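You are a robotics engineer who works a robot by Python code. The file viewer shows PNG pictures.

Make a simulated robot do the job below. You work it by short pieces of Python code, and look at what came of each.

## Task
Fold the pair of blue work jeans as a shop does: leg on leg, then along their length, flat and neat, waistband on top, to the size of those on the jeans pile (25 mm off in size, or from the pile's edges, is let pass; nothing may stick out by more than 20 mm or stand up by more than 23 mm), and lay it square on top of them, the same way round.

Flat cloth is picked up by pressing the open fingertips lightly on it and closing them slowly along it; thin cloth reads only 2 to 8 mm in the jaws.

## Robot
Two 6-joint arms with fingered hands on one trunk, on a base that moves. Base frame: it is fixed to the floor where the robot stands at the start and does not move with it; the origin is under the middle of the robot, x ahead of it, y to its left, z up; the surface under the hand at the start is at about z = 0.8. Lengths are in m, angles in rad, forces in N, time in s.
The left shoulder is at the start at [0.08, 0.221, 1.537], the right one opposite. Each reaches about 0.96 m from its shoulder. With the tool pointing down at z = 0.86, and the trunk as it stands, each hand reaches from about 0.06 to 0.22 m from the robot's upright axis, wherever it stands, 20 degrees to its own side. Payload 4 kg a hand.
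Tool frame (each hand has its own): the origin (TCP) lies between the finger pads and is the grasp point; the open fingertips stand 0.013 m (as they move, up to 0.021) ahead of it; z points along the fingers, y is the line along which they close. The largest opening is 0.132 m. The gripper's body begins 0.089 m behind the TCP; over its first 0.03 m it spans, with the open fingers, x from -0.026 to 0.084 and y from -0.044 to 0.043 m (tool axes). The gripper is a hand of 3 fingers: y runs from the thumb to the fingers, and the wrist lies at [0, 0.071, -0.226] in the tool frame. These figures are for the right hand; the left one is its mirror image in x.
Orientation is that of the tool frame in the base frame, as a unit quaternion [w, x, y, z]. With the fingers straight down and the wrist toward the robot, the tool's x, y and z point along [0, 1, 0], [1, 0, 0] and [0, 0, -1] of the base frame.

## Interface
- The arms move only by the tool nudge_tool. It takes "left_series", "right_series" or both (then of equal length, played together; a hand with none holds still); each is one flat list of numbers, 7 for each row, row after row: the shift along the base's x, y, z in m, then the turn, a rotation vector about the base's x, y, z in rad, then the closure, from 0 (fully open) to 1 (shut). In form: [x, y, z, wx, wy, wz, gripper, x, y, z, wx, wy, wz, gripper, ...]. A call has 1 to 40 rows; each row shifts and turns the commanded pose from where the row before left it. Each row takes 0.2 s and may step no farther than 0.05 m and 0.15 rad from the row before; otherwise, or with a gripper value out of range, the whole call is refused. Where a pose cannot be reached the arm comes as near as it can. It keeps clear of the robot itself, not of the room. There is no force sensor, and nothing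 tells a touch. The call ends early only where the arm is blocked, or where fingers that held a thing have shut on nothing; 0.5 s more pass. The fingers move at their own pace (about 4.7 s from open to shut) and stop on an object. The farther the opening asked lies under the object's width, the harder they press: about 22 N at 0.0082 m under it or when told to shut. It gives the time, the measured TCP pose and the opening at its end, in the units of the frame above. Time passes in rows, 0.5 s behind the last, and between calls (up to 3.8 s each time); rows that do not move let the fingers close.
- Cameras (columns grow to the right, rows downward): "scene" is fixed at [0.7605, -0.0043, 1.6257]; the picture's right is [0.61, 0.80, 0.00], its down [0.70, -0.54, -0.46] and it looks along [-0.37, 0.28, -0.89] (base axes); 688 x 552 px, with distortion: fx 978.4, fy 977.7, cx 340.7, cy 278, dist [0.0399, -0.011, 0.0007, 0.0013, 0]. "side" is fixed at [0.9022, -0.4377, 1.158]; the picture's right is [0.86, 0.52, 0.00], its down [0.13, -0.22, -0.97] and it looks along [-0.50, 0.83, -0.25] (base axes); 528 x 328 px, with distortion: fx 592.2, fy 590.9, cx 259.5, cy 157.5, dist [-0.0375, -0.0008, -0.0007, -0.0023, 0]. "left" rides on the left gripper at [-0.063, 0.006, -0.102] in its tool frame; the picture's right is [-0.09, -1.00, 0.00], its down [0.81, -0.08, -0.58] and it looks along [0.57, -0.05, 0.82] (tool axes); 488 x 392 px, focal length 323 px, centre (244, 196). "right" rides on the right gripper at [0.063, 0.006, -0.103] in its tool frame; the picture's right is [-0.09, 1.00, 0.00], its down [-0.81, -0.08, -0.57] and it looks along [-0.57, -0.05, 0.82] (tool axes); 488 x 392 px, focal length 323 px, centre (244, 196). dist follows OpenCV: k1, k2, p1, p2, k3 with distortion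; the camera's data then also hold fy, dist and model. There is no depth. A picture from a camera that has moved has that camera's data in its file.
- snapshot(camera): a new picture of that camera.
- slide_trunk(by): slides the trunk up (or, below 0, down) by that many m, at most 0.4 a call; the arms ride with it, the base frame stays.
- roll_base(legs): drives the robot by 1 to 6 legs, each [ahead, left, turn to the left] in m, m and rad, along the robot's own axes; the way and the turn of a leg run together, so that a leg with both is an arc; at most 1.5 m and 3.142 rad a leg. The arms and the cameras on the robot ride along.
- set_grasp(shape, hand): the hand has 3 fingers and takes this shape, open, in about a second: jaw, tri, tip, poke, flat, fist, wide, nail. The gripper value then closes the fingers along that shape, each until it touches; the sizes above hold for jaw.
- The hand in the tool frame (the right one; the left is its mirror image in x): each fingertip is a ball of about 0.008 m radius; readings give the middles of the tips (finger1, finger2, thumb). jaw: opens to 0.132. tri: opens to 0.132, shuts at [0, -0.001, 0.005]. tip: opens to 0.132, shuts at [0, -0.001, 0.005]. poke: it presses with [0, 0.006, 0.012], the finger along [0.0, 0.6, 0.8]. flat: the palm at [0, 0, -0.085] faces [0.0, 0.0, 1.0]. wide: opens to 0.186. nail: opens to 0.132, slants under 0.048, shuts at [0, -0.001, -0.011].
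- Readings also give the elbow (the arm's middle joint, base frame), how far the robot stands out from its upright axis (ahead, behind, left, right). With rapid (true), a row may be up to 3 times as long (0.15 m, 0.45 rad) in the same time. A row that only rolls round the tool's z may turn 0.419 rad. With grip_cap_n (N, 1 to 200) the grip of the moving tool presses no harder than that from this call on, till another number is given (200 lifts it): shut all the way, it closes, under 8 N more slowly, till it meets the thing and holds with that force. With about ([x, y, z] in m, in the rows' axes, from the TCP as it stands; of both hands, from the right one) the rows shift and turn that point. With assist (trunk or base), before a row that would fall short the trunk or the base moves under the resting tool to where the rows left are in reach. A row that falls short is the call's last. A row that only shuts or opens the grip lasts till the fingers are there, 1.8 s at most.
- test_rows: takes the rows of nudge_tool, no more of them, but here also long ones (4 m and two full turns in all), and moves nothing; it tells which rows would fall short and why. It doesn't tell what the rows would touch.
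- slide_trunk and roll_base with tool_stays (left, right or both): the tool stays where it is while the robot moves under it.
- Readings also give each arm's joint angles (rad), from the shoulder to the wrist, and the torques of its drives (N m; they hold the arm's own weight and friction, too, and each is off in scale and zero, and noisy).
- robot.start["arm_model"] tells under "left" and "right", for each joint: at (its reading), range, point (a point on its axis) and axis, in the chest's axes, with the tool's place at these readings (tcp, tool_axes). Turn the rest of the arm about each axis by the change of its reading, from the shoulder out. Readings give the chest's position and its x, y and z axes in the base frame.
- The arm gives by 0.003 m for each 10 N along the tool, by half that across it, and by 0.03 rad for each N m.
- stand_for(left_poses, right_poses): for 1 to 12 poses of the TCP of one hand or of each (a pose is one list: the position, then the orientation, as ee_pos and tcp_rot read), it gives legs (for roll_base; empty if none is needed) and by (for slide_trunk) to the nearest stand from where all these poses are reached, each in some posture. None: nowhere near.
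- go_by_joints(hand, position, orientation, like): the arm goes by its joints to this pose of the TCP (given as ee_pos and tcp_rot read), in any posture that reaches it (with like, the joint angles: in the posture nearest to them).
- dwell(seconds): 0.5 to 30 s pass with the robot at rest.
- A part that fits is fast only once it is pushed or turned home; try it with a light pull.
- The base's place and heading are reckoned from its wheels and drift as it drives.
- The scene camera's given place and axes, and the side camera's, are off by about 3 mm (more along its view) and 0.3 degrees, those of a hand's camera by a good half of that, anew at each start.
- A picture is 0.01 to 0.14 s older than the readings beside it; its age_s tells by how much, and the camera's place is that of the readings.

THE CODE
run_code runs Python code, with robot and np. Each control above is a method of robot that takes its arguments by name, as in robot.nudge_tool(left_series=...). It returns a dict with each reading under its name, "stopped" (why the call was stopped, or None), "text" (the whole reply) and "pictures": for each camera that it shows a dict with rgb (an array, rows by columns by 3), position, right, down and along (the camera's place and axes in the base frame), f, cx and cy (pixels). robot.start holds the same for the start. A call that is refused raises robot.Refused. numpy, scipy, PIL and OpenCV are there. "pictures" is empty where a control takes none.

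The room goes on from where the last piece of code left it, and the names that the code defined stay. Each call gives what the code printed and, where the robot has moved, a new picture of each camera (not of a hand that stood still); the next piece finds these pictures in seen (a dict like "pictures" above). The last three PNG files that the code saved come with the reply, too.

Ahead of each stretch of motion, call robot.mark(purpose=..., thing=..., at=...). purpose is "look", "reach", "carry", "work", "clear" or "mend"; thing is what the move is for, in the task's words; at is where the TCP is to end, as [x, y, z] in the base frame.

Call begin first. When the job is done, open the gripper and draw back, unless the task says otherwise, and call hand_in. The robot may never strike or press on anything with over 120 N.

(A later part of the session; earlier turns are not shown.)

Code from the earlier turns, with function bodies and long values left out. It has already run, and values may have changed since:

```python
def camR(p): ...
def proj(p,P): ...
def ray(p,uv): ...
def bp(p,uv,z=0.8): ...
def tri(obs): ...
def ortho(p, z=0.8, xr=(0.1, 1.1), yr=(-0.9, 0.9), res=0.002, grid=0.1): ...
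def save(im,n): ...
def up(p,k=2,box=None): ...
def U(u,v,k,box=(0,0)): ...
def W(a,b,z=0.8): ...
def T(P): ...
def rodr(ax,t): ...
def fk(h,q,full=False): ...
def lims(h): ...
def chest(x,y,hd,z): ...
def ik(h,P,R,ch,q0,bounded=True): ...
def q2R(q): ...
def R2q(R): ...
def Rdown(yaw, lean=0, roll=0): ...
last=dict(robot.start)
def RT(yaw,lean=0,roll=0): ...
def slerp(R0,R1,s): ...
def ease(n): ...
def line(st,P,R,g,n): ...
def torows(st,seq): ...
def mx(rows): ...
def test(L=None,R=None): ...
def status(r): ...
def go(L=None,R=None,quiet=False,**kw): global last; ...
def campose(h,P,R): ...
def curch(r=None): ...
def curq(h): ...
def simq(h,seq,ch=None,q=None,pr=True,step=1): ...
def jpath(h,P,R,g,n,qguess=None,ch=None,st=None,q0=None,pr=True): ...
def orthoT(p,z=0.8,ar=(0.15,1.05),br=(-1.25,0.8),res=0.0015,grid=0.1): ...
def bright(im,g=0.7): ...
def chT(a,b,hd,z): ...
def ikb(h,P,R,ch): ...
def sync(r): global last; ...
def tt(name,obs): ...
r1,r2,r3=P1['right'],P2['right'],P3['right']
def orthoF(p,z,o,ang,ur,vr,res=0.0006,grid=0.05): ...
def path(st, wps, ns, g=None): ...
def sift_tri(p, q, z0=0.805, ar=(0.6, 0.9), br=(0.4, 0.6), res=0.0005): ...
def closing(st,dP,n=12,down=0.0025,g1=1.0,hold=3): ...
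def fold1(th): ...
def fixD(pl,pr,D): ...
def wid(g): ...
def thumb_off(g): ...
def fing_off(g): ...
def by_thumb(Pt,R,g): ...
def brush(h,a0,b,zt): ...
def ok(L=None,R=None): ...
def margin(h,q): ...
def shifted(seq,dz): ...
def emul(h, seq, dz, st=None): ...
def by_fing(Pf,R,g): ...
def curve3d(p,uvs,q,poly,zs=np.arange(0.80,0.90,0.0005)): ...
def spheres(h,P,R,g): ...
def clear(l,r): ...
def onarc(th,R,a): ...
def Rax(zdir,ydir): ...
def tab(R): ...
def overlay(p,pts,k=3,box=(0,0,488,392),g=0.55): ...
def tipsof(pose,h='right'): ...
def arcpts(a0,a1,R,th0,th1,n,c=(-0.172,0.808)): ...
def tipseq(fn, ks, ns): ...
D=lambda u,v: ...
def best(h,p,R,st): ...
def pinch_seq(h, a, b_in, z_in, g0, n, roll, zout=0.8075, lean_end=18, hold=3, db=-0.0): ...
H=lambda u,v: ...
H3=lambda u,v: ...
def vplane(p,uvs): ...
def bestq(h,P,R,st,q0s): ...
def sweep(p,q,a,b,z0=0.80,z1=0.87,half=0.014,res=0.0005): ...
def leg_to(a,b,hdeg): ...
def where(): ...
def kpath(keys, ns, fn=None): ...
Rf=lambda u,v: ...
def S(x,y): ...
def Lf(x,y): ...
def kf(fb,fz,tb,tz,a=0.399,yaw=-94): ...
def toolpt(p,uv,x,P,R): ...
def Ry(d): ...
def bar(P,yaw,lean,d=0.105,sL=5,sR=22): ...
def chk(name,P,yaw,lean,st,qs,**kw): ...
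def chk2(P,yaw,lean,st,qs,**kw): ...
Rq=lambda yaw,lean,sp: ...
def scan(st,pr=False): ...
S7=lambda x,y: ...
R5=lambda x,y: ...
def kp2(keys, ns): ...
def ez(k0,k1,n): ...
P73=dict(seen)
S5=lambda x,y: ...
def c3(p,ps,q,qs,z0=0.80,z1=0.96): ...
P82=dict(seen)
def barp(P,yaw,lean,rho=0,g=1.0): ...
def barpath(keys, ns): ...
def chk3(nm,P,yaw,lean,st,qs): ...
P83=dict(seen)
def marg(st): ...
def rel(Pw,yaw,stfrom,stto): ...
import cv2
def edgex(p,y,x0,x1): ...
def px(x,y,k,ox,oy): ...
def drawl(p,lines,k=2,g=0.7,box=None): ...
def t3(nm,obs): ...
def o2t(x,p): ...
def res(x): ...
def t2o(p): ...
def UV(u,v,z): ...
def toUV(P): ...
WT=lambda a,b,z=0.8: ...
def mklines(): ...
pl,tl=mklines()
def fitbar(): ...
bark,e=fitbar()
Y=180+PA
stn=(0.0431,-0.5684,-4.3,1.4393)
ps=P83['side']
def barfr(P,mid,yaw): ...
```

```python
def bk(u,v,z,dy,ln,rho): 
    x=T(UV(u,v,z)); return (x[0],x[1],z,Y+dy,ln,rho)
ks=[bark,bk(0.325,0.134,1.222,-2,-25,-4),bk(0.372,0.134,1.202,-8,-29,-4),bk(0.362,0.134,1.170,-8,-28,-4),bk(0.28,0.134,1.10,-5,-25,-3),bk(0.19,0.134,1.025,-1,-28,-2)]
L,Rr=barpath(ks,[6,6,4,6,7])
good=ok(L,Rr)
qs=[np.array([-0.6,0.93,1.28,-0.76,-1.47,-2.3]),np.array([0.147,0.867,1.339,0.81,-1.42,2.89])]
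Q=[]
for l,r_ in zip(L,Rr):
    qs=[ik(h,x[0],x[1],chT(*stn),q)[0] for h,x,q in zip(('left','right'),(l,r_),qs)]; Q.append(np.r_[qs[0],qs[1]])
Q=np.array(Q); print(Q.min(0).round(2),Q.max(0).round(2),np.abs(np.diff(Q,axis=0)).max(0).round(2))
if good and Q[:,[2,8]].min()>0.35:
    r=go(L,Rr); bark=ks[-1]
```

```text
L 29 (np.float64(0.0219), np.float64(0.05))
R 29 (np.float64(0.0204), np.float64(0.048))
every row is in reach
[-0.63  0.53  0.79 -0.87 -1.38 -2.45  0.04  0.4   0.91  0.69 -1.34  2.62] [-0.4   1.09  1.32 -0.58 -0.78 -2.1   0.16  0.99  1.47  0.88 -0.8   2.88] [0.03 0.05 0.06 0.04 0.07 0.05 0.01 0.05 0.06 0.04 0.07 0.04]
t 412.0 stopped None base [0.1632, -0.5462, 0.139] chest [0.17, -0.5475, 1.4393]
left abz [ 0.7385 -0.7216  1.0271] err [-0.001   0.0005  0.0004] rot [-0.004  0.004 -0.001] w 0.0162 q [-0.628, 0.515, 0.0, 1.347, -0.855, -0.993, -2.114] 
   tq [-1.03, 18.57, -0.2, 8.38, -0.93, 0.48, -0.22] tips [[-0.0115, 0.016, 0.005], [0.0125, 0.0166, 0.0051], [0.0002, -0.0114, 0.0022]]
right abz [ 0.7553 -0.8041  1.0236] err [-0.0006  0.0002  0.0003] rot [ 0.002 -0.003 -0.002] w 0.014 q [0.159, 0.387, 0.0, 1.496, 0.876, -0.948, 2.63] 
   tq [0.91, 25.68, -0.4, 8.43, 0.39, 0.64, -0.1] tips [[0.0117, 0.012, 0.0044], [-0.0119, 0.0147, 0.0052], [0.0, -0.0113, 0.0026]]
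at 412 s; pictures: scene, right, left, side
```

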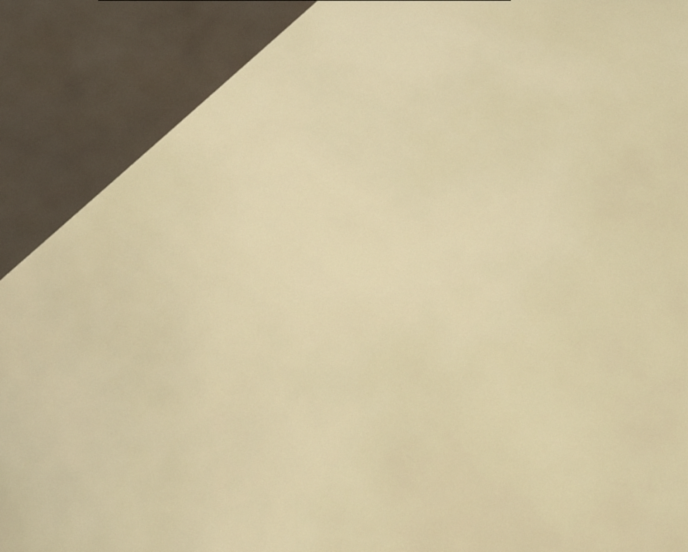

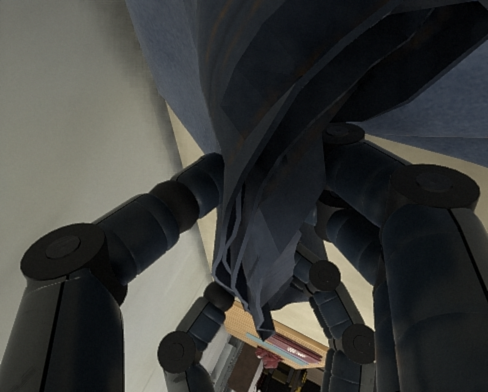

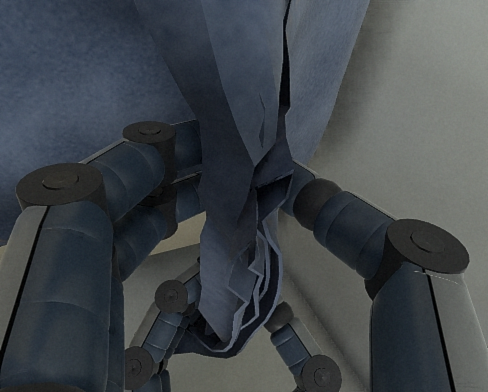

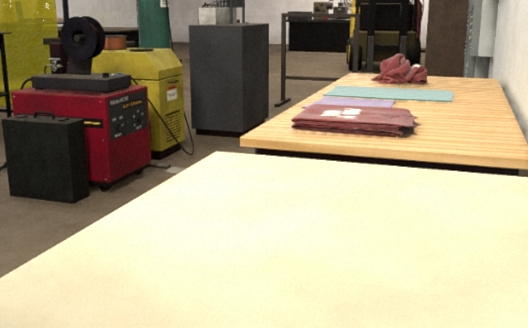

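```python
P85=dict(seen)
fl=[(UV(0.372,0,0.875),UV(0.372,0.265,0.875),(255,255,0)),(UV(0.40,0,0.875),UV(0.40,0.265,0.875),(0,255,255))]
save(drawl(P85['left'],pl+tl+fl,3,0.55),'l.png'); save(drawl(P85['right'],pl+tl+fl,3,0.55),'r.png')
print(toUV(np.array(P85['left']['position'])),toUV(np.array(P85['right']['position'])))
```

```text
[0.1411 0.2546 1.1063] [ 0.1499 -0.0049  1.0813]
at 412 s; pictures: l.png, r.png
```

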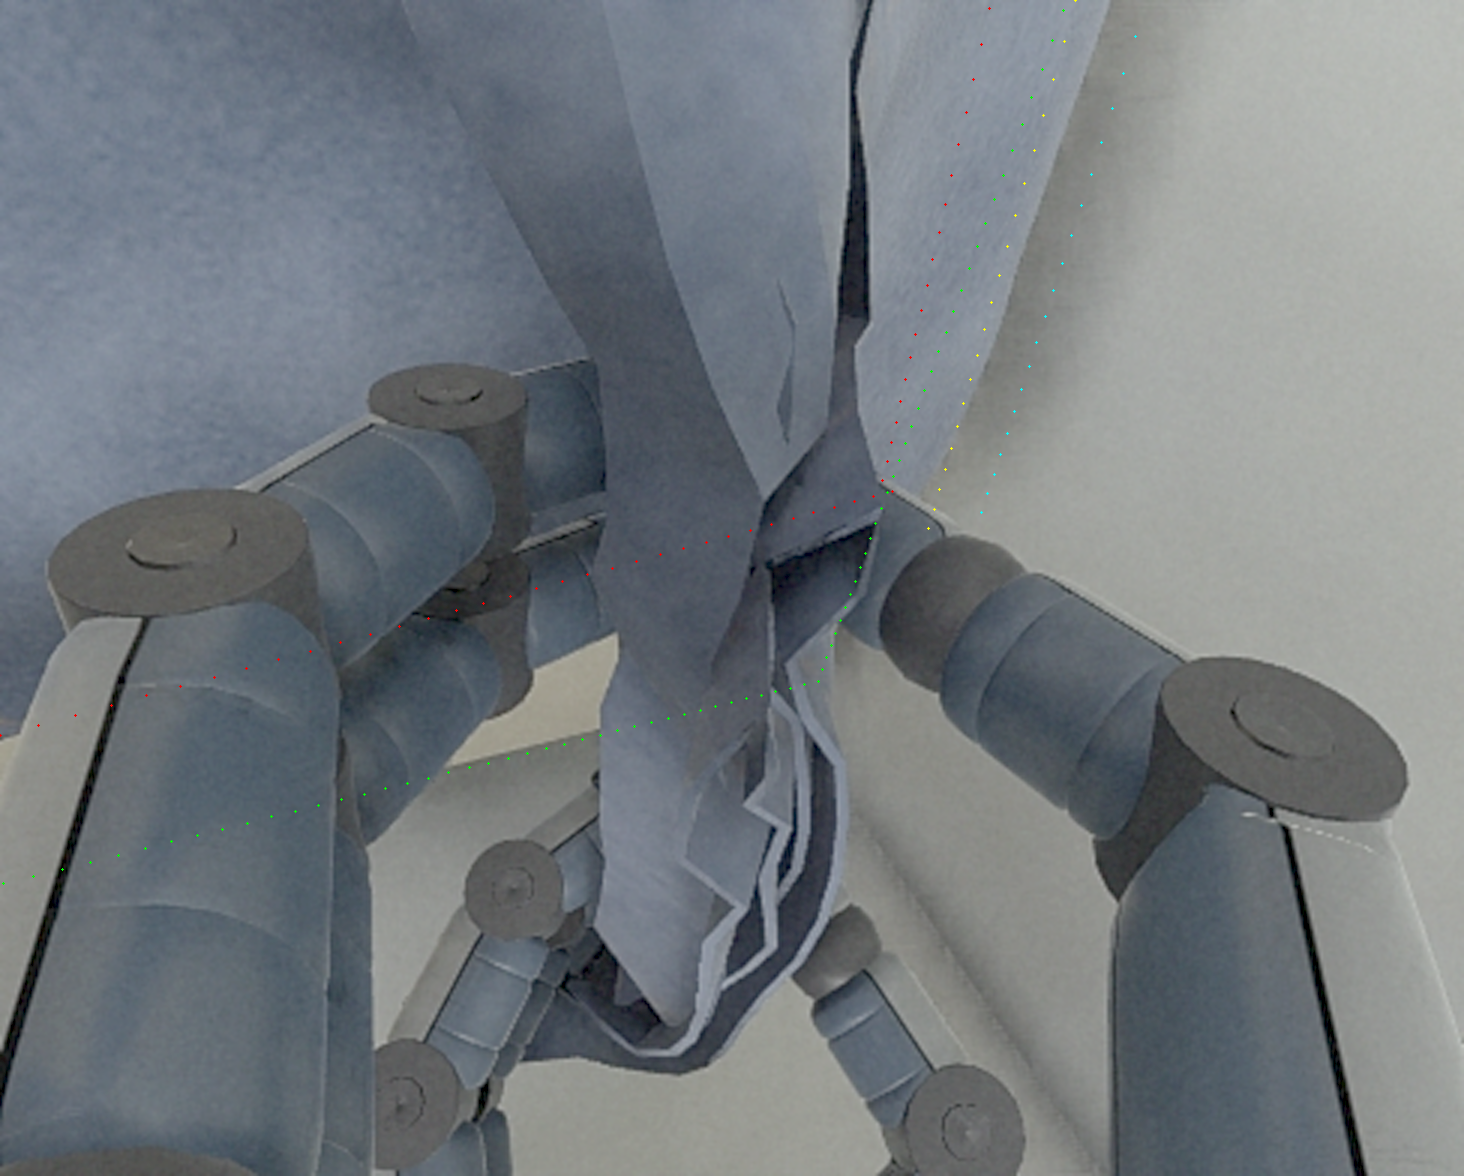

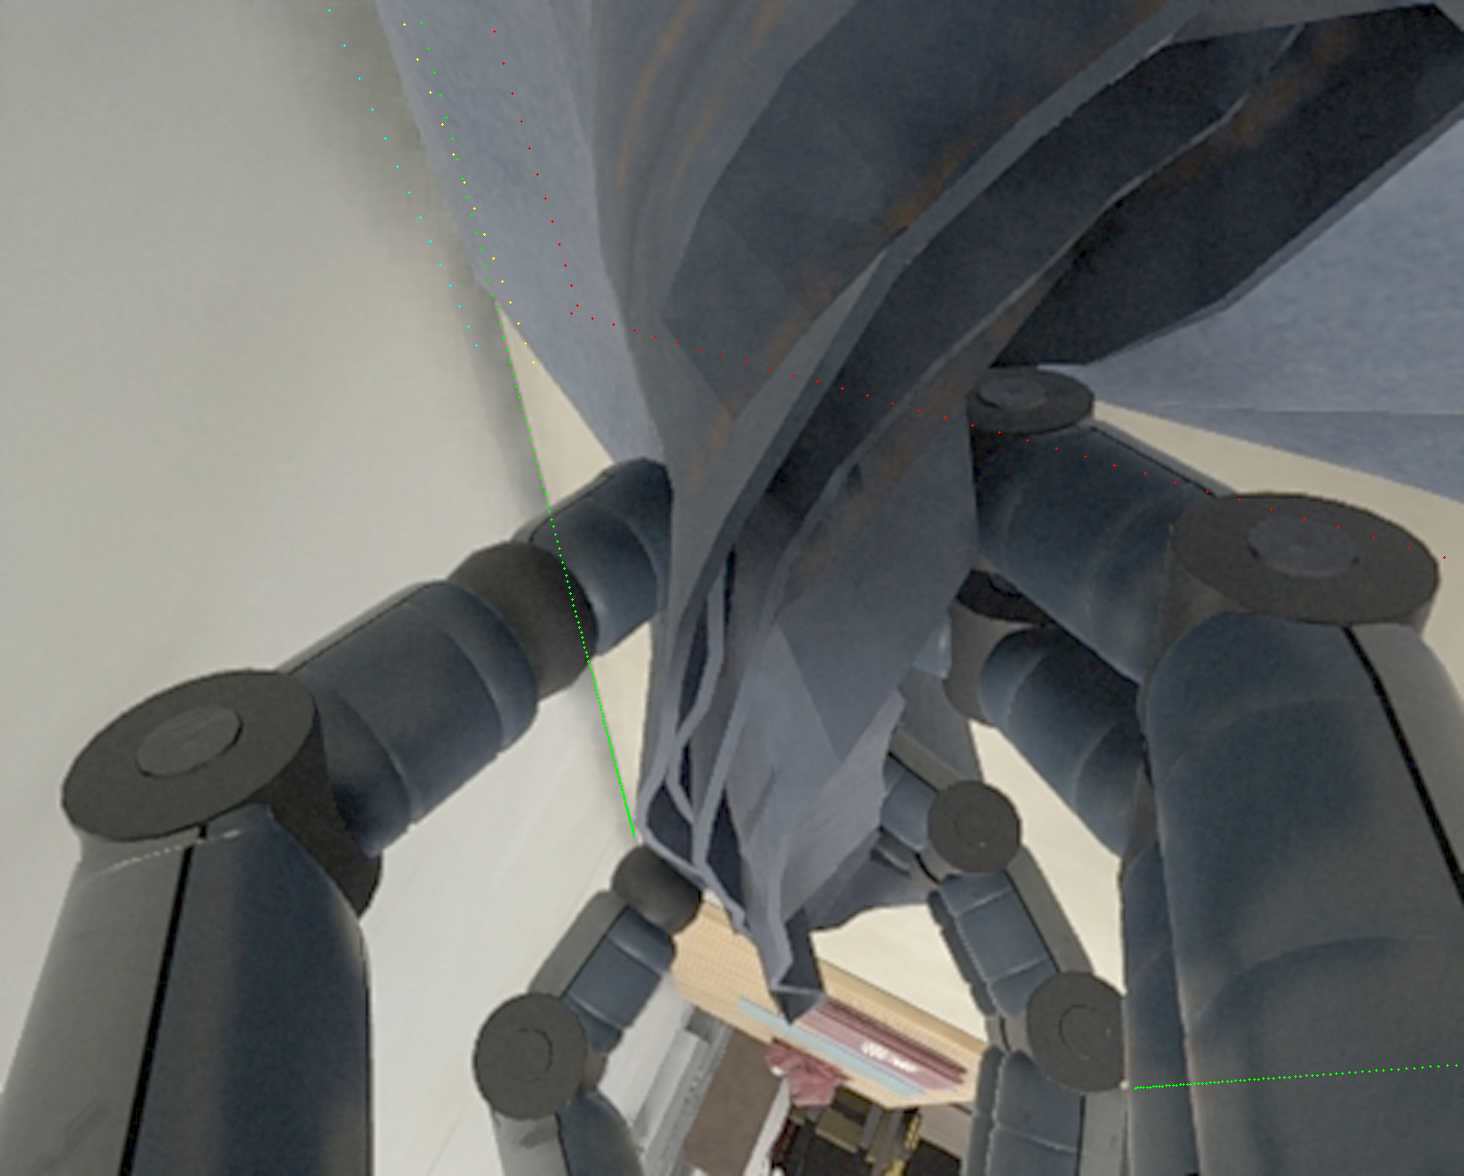

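```python
pr=P85['right']; pL=P85['left']
for z in (0.835,0.84,0.845):
    print('pile left',z,toUV(bp(pr,np.array([px(1110,405,3,0,0),px(1290,452,3,0,0),px(1460,499,3,0,0)]),z)).round(4).tolist())
for z in (0.85,0.86,0.87,0.88):
    print('pk corner',z,toUV(bp(pr,np.array([px(378,3,3,0,0),px(478,280,3,0,0),px(497,303,3,0,0),px(550,378,3,0,0),px(610,455,3,0,0)]),z)).round(3).tolist())
for z in (0.86,0.87,0.88):
    print('fold L',z,toUV(bp(pL,np.array([px(1108,3,3,0,0),px(1040,190,3,0,0),px(975,390,3,0,0),px(922,500,3,0,0)]),z)).round(3).tolist())
print(toUV(bp(pL,np.array([px(0,739,3,0,0),px(15,735,3,0,0)]),0.849)))
save(drawl(pr,pl+tl,8,0.55,(110,60,230,180)),'r.png')
save(drawl(pL,pl+tl,8,0.55,(260,110,360,240)),'l.png')
```

```text
pile left 0.835 [[0.1587, 0.2485, 0.835], [0.1025, 0.2485, 0.835], [0.0542, 0.2496, 0.835]]
pile left 0.84 [[0.1585, 0.2434, 0.84], [0.1034, 0.2434, 0.84], [0.0562, 0.2444, 0.84]]
pile left 0.845 [[0.1583, 0.2383, 0.845], [0.1044, 0.2382, 0.845], [0.0581, 0.2392, 0.845]]
pk corner 0.85 [[0.407, 0.144, 0.85], [0.412, 0.255, 0.85], [0.407, 0.266, 0.85], [0.392, 0.305, 0.85], [0.371, 0.35, 0.85]]
pk corner 0.86 [[0.396, 0.137, 0.86], [0.401, 0.244, 0.86], [0.395, 0.254, 0.86], [0.381, 0.292, 0.86], [0.362, 0.335, 0.86]]
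pk corner 0.87 [[0.385, 0.131, 0.87], [0.39, 0.233, 0.87], [0.384, 0.243, 0.87], [0.371, 0.278, 0.87], [0.352, 0.319, 0.87]]
pk corner 0.88 [[0.373, 0.125, 0.88], [0.378, 0.222, 0.88], [0.373, 0.231, 0.88], [0.361, 0.265, 0.88], [0.342, 0.304, 0.88]]
fold L 0.86 [[0.401, 0.189, 0.86], [0.395, 0.132, 0.86], [0.391, 0.054, 0.86], [0.379, 0.002, 0.86]]
fold L 0.87 [[0.39, 0.191, 0.87], [0.385, 0.137, 0.87], [0.381, 0.062, 0.87], [0.369, 0.012, 0.87]]
fold L 0.88 [[0.38, 0.194, 0.88], [0.374, 0.142, 0.88], [0.371, 0.07, 0.88], [0.36, 0.022, 0.88]]
[[ 0.04   -0.0005  0.849 ]
 [ 0.0439 -0.0005  0.849 ]]
at 412 s; pictures: r.png, l.png
```

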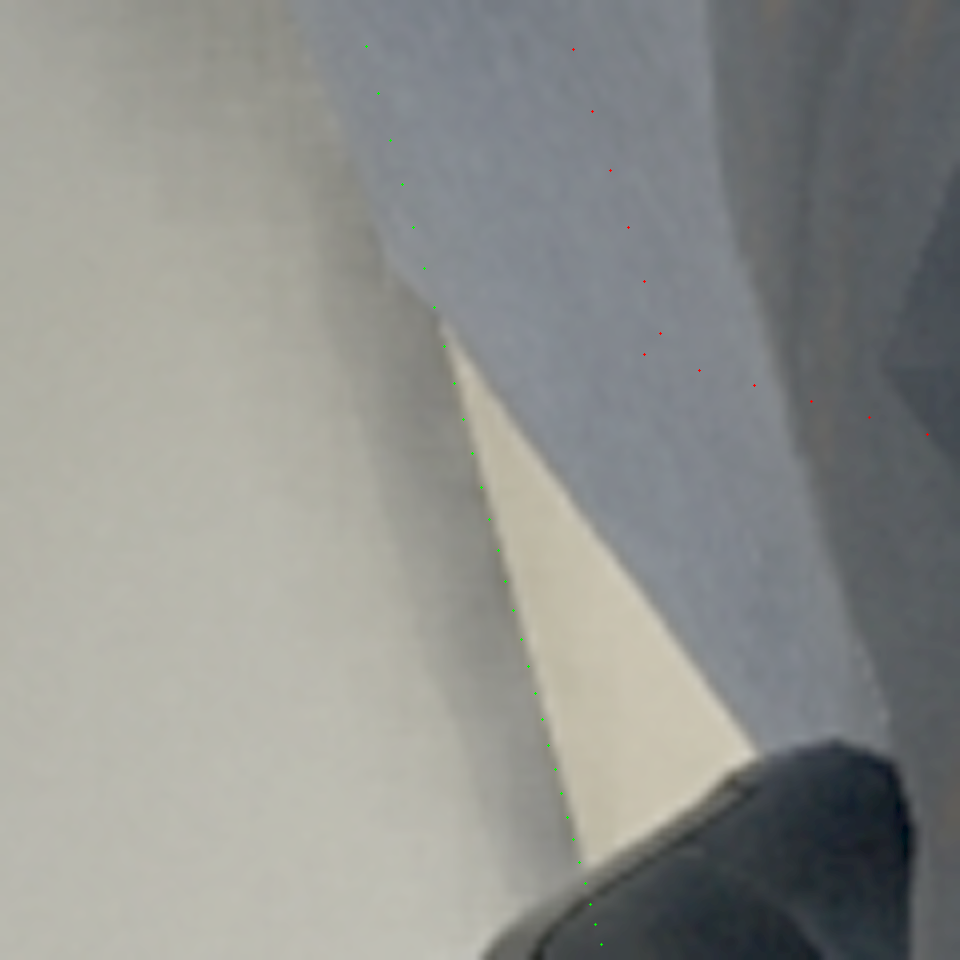

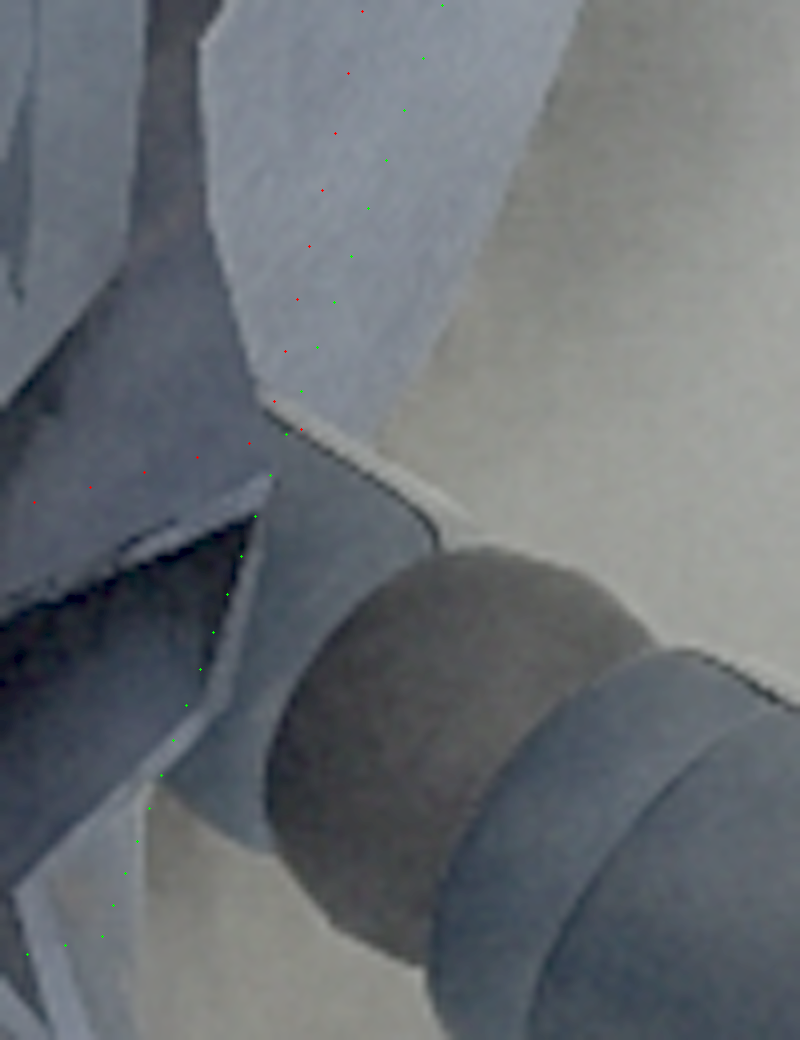

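```python
ks_=[f'P{i}' for i in range(70,84) if f'P{i}' in globals() and 'scene' in globals()[f'P{i}']]
ims=[]
for k in ks_:
    im=cv2.resize(globals()[k]['scene']['rgb'],(344,276)); im=np.ascontiguousarray(im); cv2.putText(im,k,(5,20),0,0.7,(255,0,0),2); ims.append(im)
while len(ims)%4: ims.append(np.zeros_like(ims[0]))
save(np.vstack([np.hstack(ims[i:i+4]) for i in range(0,len(ims),4)]),'m.png')
```

```text
at 412 s; pictures: m.png
```

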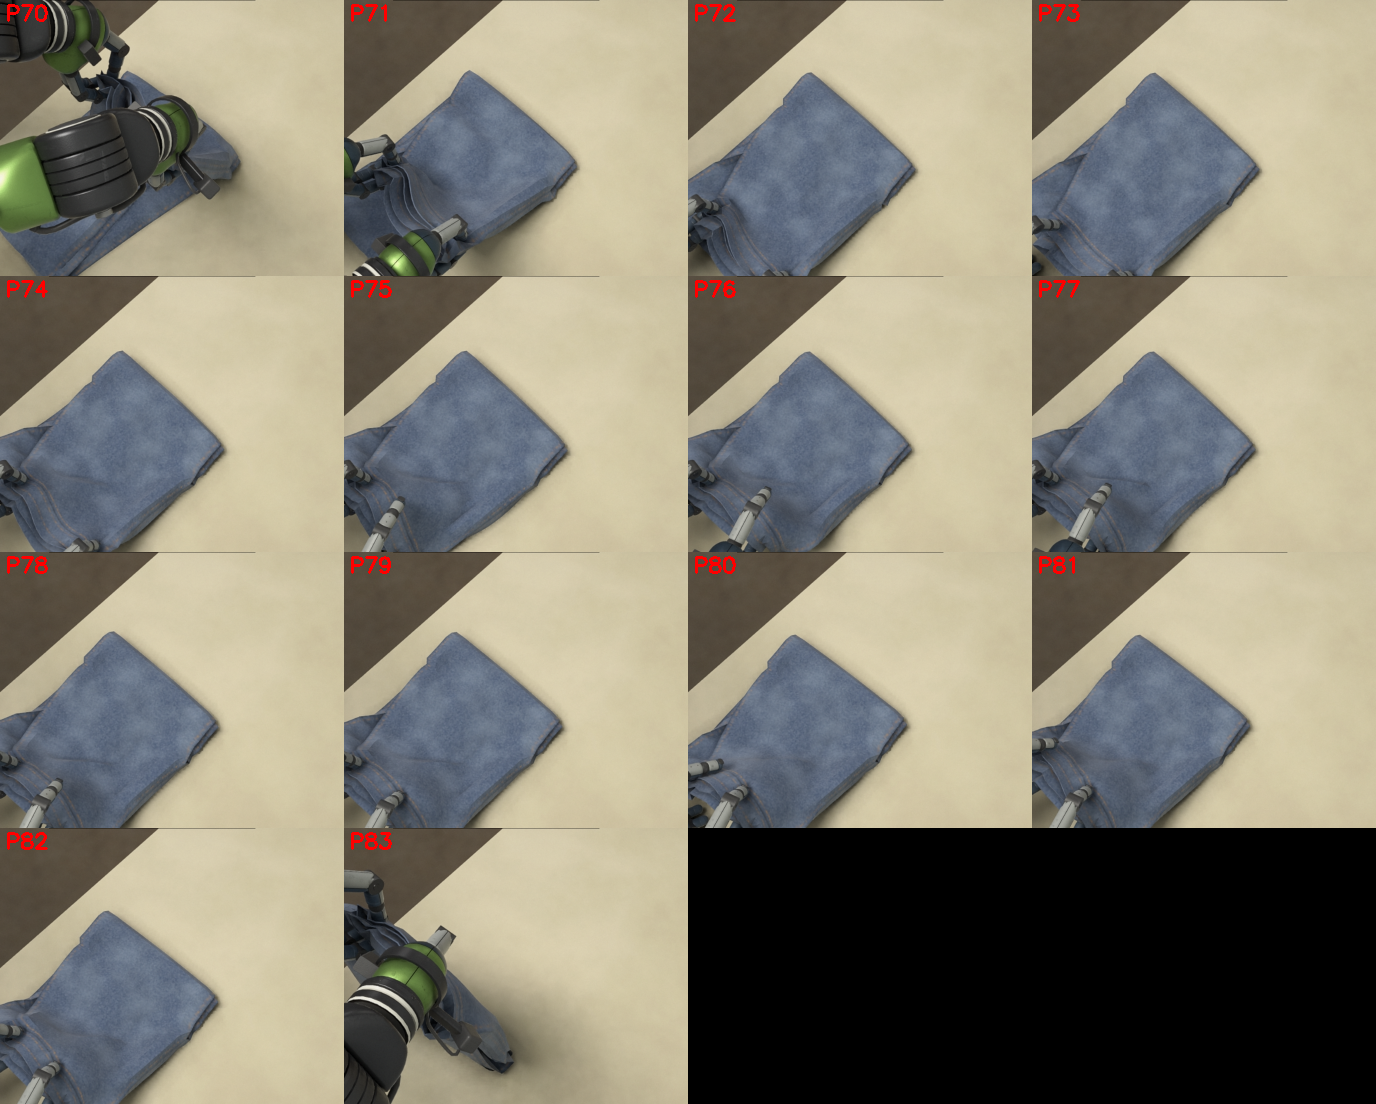

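```python
i1=orthoF(P73['scene'],0.818,(0.30,-0.20),90,(-0.10,0.40),(-0.36,0.06),res=0.0007)
i2=orthoF(P82['scene'],0.818,(0.30,-0.20),90,(-0.10,0.40),(-0.36,0.06),res=0.0007)
save(np.hstack([i1,i2]),'m.png')
i3=orthoF(r3,0.842,(0.562,-0.953),8,(-0.06,0.44),(-0.07,0.35),res=0.0007)
i4=orthoF(r1,0.842,(0.562,-0.953),8,(-0.06,0.44),(-0.07,0.35),res=0.0007)
save(np.hstack([i3,i4]),'n.png')
for h in('left','right'):
    p=P82[h]; Rm=np.array([p['right'],p['down'],p['along']]).T
    print(h,T(np.array(p['position'])))
```

```text
left [ 0.3186 -0.2044  0.9506]
right [ 0.5769 -0.1884  0.9435]
at 412 s; pictures: m.png, n.png
```

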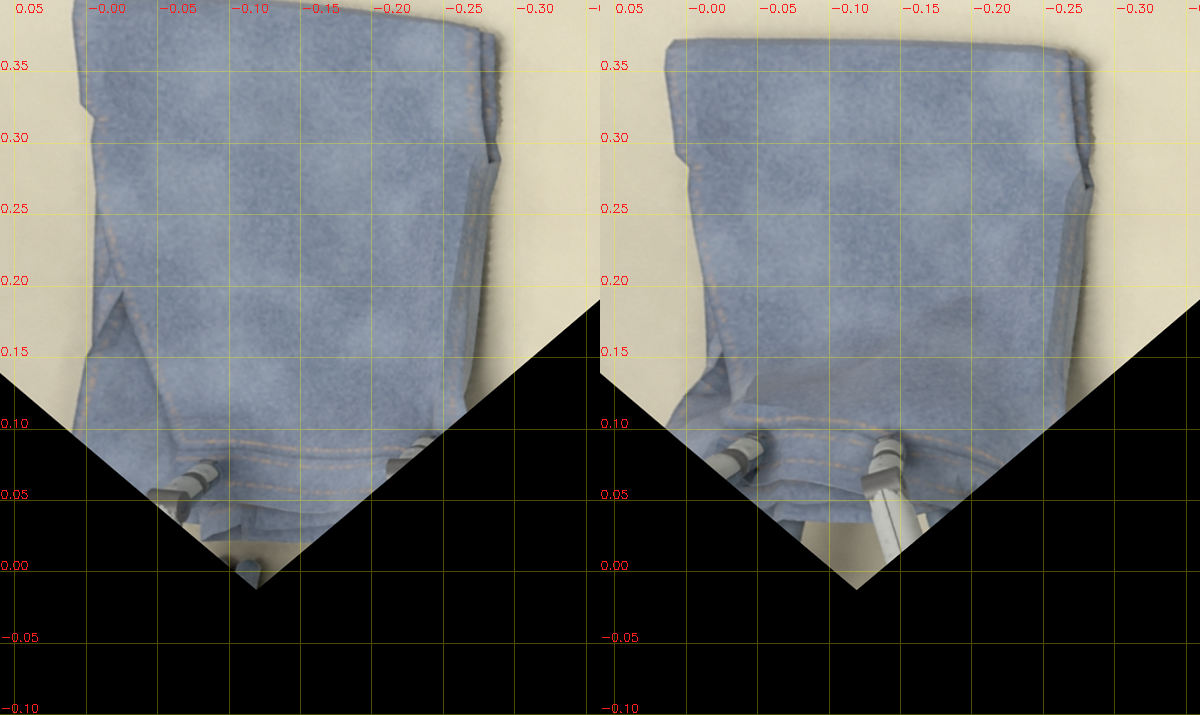

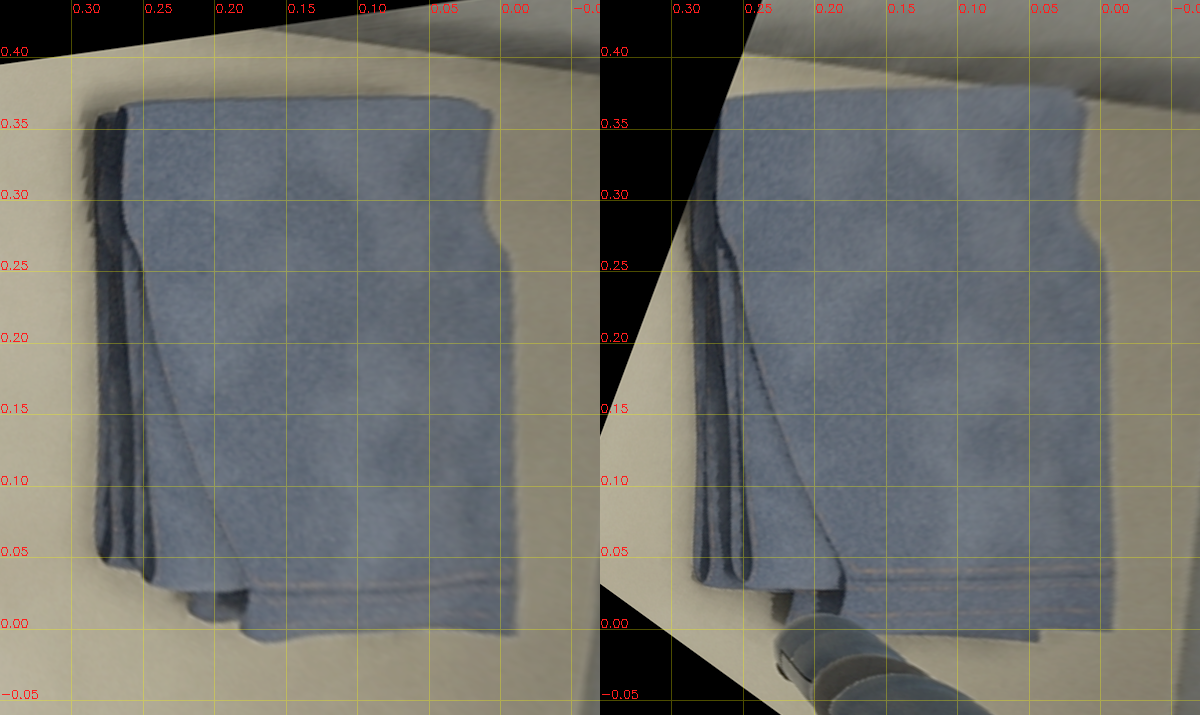

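```python
def campose(p): return np.array(p['position']),np.array([p['right'],p['down'],p['along']]).T
CAM={}
for h in('left','right'):
    o,Rc=campose(P85[h]); Pt=np.array(last[h+'_ee_pos']); Rt=q2R(last[h+'_tcp_rot']); CAM[h]=(Rt.T@(o-Pt),Rt.T@Rc)
def toolof(p,h):
    o,Rc=campose(p); Rt=Rc@CAM[h][1].T; return o-Rt@CAM[h][0],Rt
for nm,PP in(('P82',P82),('P83',P83)):
    ims=[]
    for cam,k in(('scene',2),('side',3)):
        im=np.ascontiguousarray(bright(up(PP[cam],k),0.7))
        for h in('left','right'):
            Pt,Rt=toolof(PP[h],h)
            if cam=='scene': print(nm,h,T(Pt))
            for t,col in(([0.012,0.0166,0.005],(255,0,0)),([-0.012,0.0166,0.005],(255,0,0)),([0,-0.011,0.002],(0,255,0)),(CAM[h][0],(255,255,0))):
                uv=proj(PP[cam],Pt+Rt@np.array(t))[0]; cv2.circle(im,(int((uv[0]+.5)*k),int((uv[1]+.5)*k)),4,col,-1)
        if nm=='P82' and cam=='scene': save(im[600:,:700],'a.png')
        if nm=='P83' and cam=='side': save(im[:400,:900],'b.png')
        if nm=='P82' and cam=='side': save(im[500:,:1000],'c.png')
```

```text
P82 left [ 0.3984 -0.1196  0.9182]
P82 right [ 0.4814 -0.1199  0.9189]
P83 left [ 0.4057 -0.0258  1.1324]
P83 right [ 0.4888 -0.0232  1.1277]
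at 412 s; pictures: a.png, c.png, b.png
```

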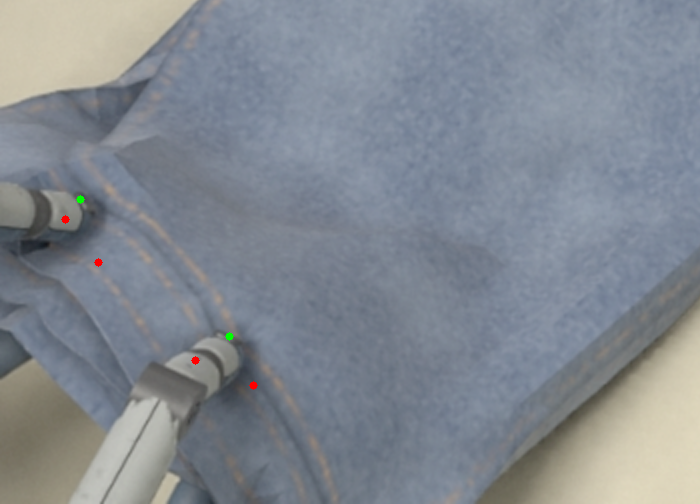

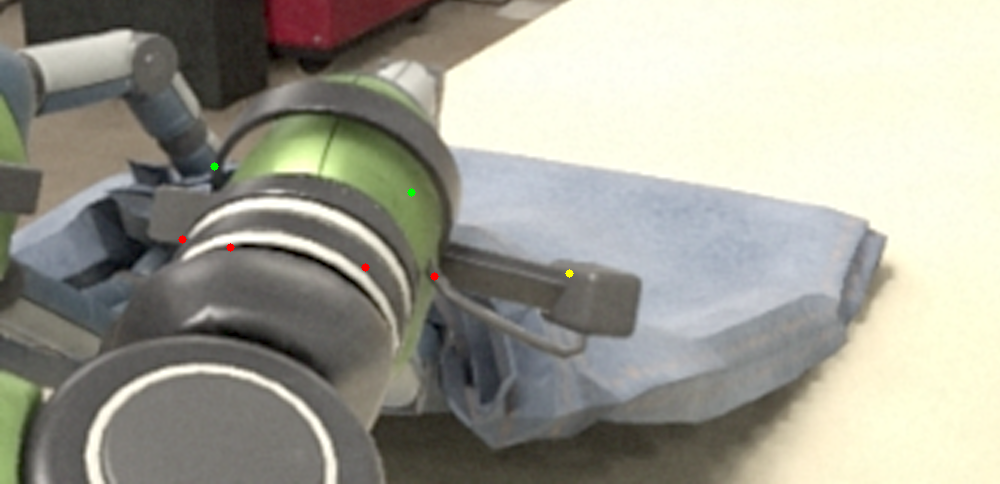

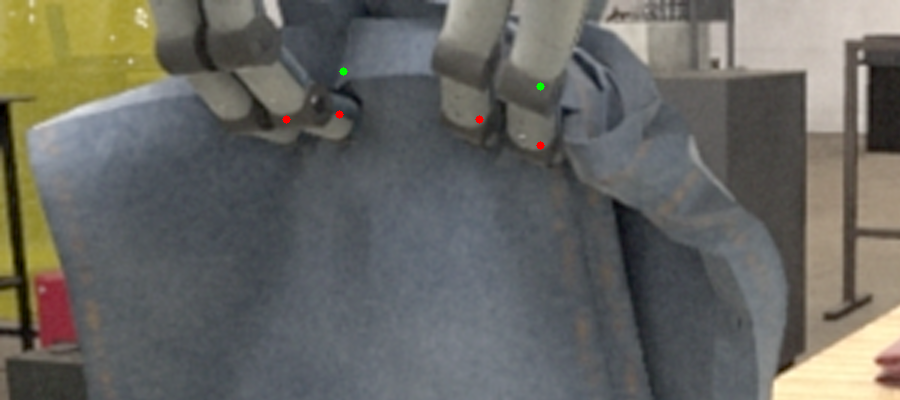

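```python
ks=[bark,bk(0.135,0.134,0.985,0,-37,-1),bk(0.092,0.134,0.955,0,-48,0)]
L,Rr=barpath(ks,[5,6])
if ok(L,Rr):
    r=go(L,Rr); bark=ks[-1]
```

```text
L 11 (np.float64(0.0157), np.float64(0.032))
R 11 (np.float64(0.0152), np.float64(0.032))
every row is in reach
t 414.7 stopped None base [0.1632, -0.5462, 0.139] chest [0.1684, -0.5477, 1.4393]
left abz [ 0.6418 -0.7389  0.9564] err [-0.0012  0.0009  0.0012] rot [ 0.001  0.002 -0.001] w 0.0162 q [-0.859, 0.26, 0.0, 1.328, -1.527, -0.983, -1.494] 
   tq [-1.24, 13.28, 0.1, 7.7, -1.23, -0.28, -0.16] tips [[-0.0119, 0.0144, 0.005], [0.0125, 0.0166, 0.0051], [-0.0002, -0.0114, 0.0016]]
right abz [ 0.6596 -0.8218  0.9558] err [-0.0001  0.0002  0.001 ] rot [-0.001 -0.001  0.002] w 0.014 q [0.295, 0.024, 0.0, 1.6, 1.522, -0.833, 1.883] 
   tq [1.4, 14.39, -1.33, 8.87, 0.67, 0.17, -0.25] tips [[0.0117, 0.012, 0.0044], [-0.0119, 0.0147, 0.0052], [0.0, -0.0113, 0.0026]]
at 415 s; pictures: scene, right, left, side
```

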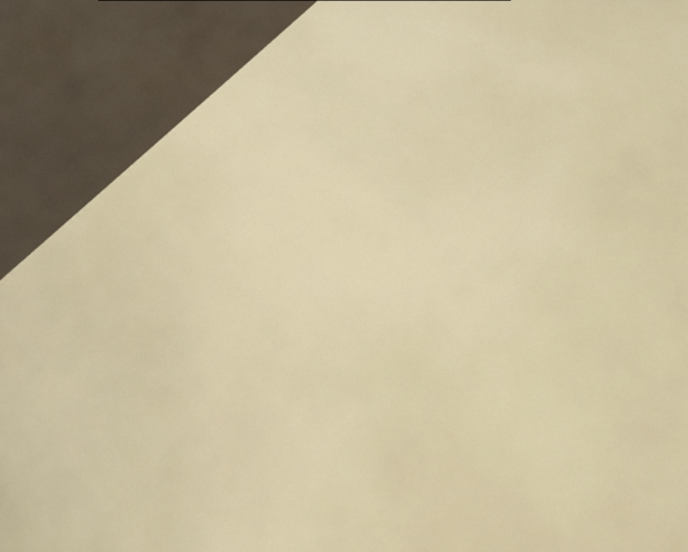

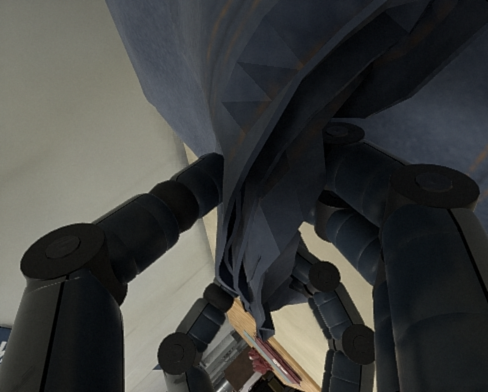

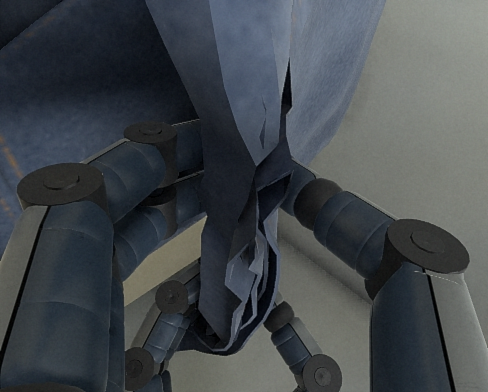

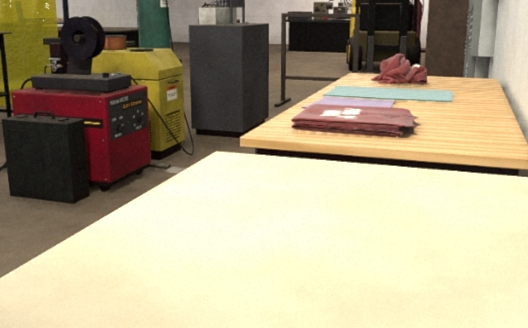

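```python
P86=dict(seen)
fl=[(UV(0.372,0,0.87),UV(0.372,0.265,0.87),(255,255,0)),(UV(0.372,0,0.87),UV(0.1,0,0.87),(255,255,0)),(UV(0.372,0.265,0.87),UV(0.1,0.265,0.87),(255,255,0))]
save(drawl(P86['left'],pl+tl+fl,3,0.55),'l.png'); save(drawl(P86['right'],pl+tl+fl,3,0.55),'r.png')
print(toUV(np.array(P86['left']['position'])),toUV(np.array(P86['right']['position'])))
```

```text
[0.0191 0.2571 1.0125] [ 0.0341 -0.0034  0.9991]
at 415 s; pictures: l.png, r.png
```

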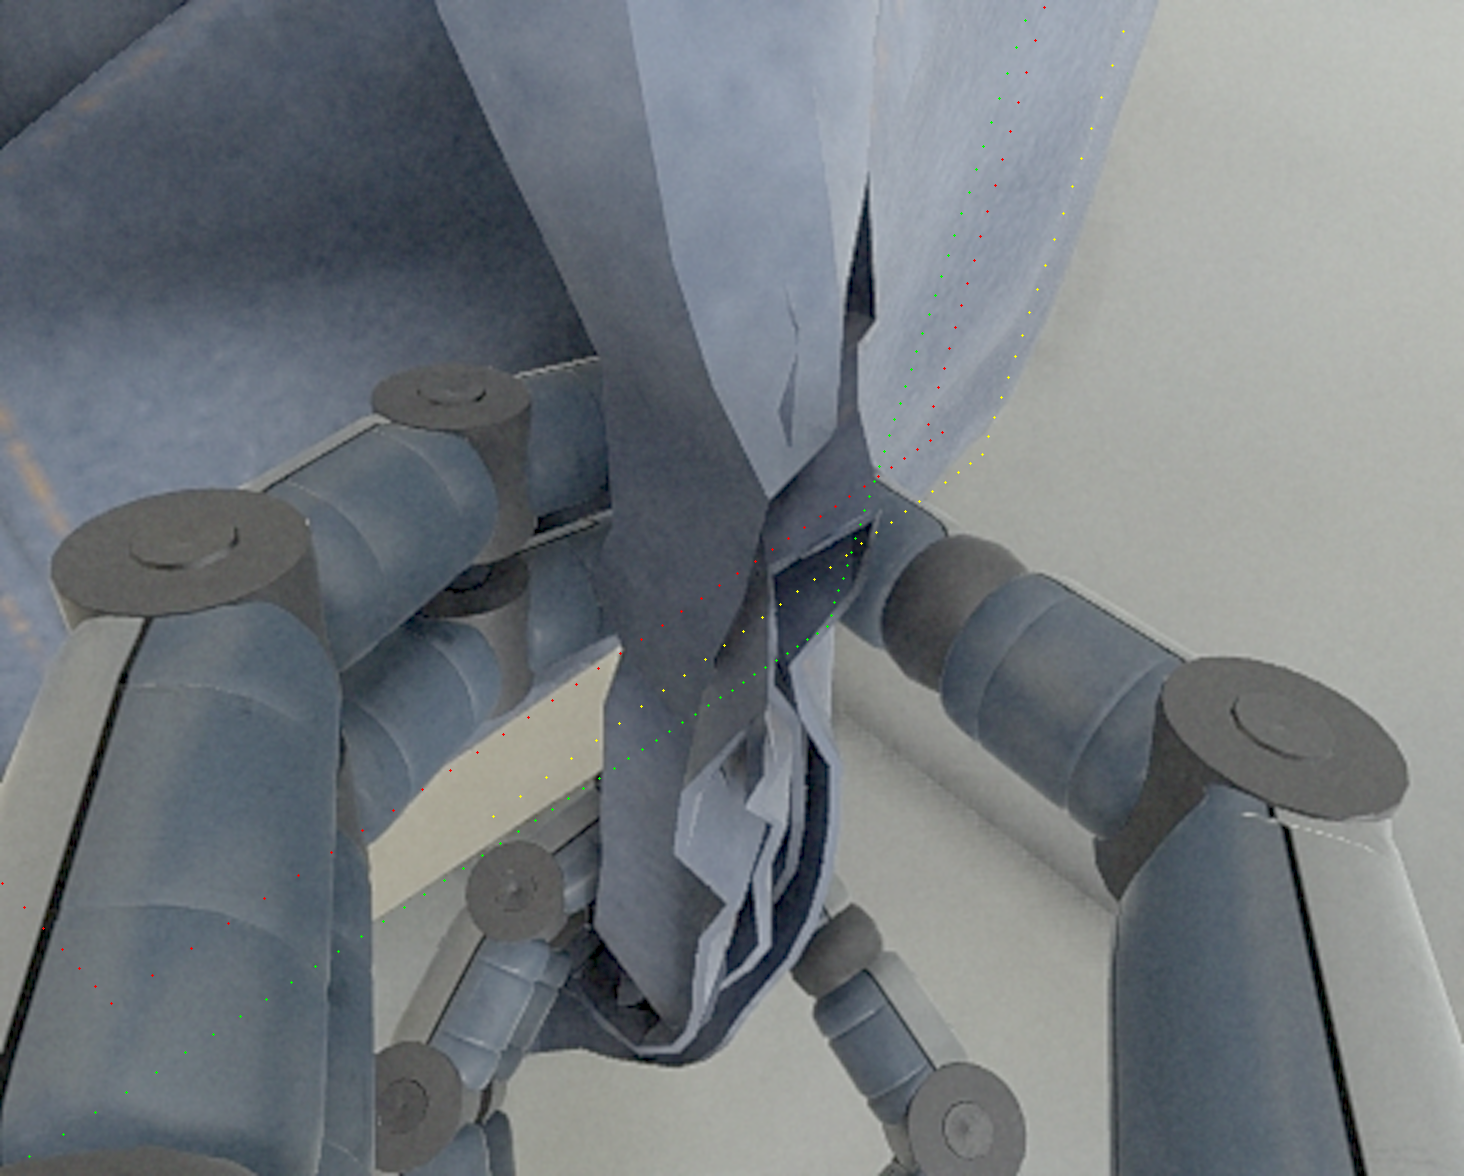

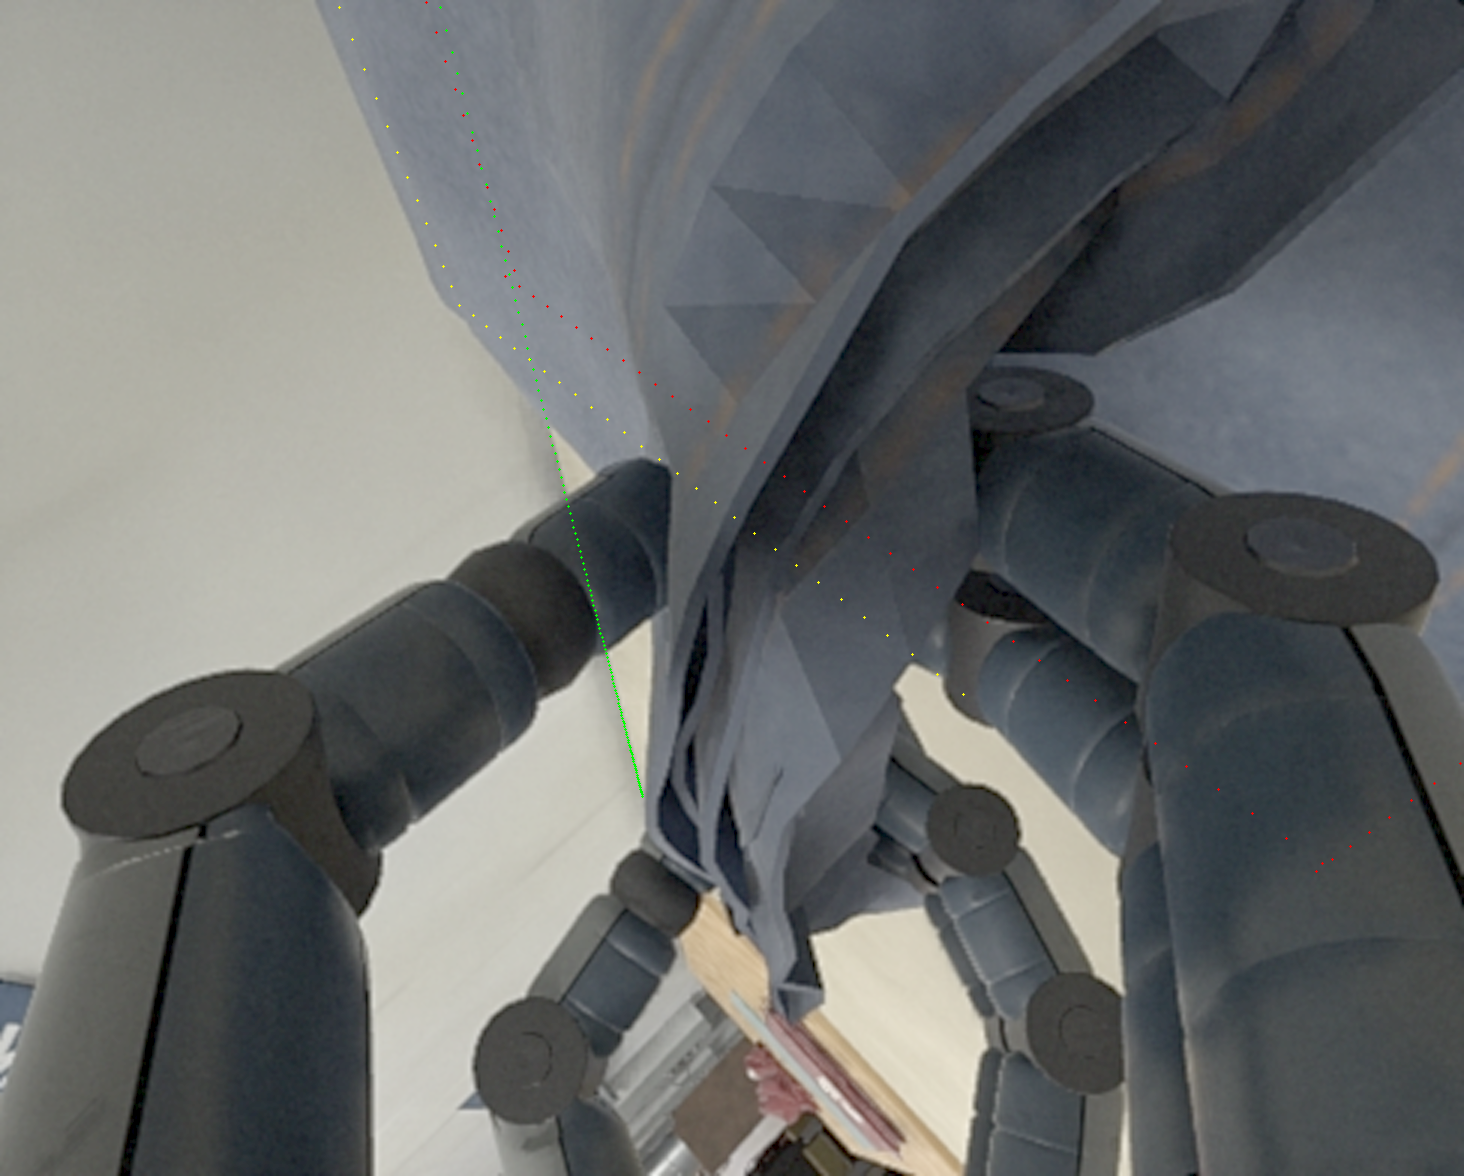

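```python
ks=[bark,bk(0.070,0.120,0.932,0,-53,0),bk(0.056,0.118,0.908,0,-56,0)]
L,Rr=barpath(ks,[4,4])
if ok(L,Rr):
    r=go(L,Rr); bark=ks[-1]
P87={c:robot.snapshot(camera=c)['pictures'][c] for c in('left','right')}
save(drawl(P87['left'],pl+tl+fl,3,0.55),'l.png'); save(drawl(P87['right'],pl+tl+fl,3,0.55),'r.png')
```

```text
L 8 (np.float64(0.0098), np.float64(0.025))
R 8 (np.float64(0.0097), np.float64(0.025))
every row is in reach
t 418.0 stopped None base [0.1632, -0.5462, 0.139] chest [0.1684, -0.5477, 1.4393]
left abz [ 0.6093 -0.7616  0.9083] err [-0.0011  0.0004  0.0002] rot [0.001 0.001 0.002] w 0.0162 q [-0.965, 0.307, 0.0, 1.023, -1.815, -1.14, -1.15] 
   tq [-0.58, 14.47, -0.15, 6.41, -1.26, -0.58, -0.07] tips [[-0.0119, 0.0144, 0.005], [0.0121, 0.0155, 0.005], [-0.0002, -0.0114, 0.0016]]
right abz [ 0.6266 -0.8442  0.9079] err [-0.0006  0.     -0.    ] rot [-0.003 -0.002  0.001] w 0.014 q [0.401, -0.019, 0.0, 1.421, 1.852, -0.984, 1.471] 
   tq [1.01, 13.23, -0.98, 7.66, 0.71, -0.53, -0.09] tips [[0.0117, 0.012, 0.0044], [-0.0119, 0.0147, 0.0052], [0.0, -0.0113, 0.0026]]
at 418 s; pictures: scene, right, left, side, l.png, r.png
```

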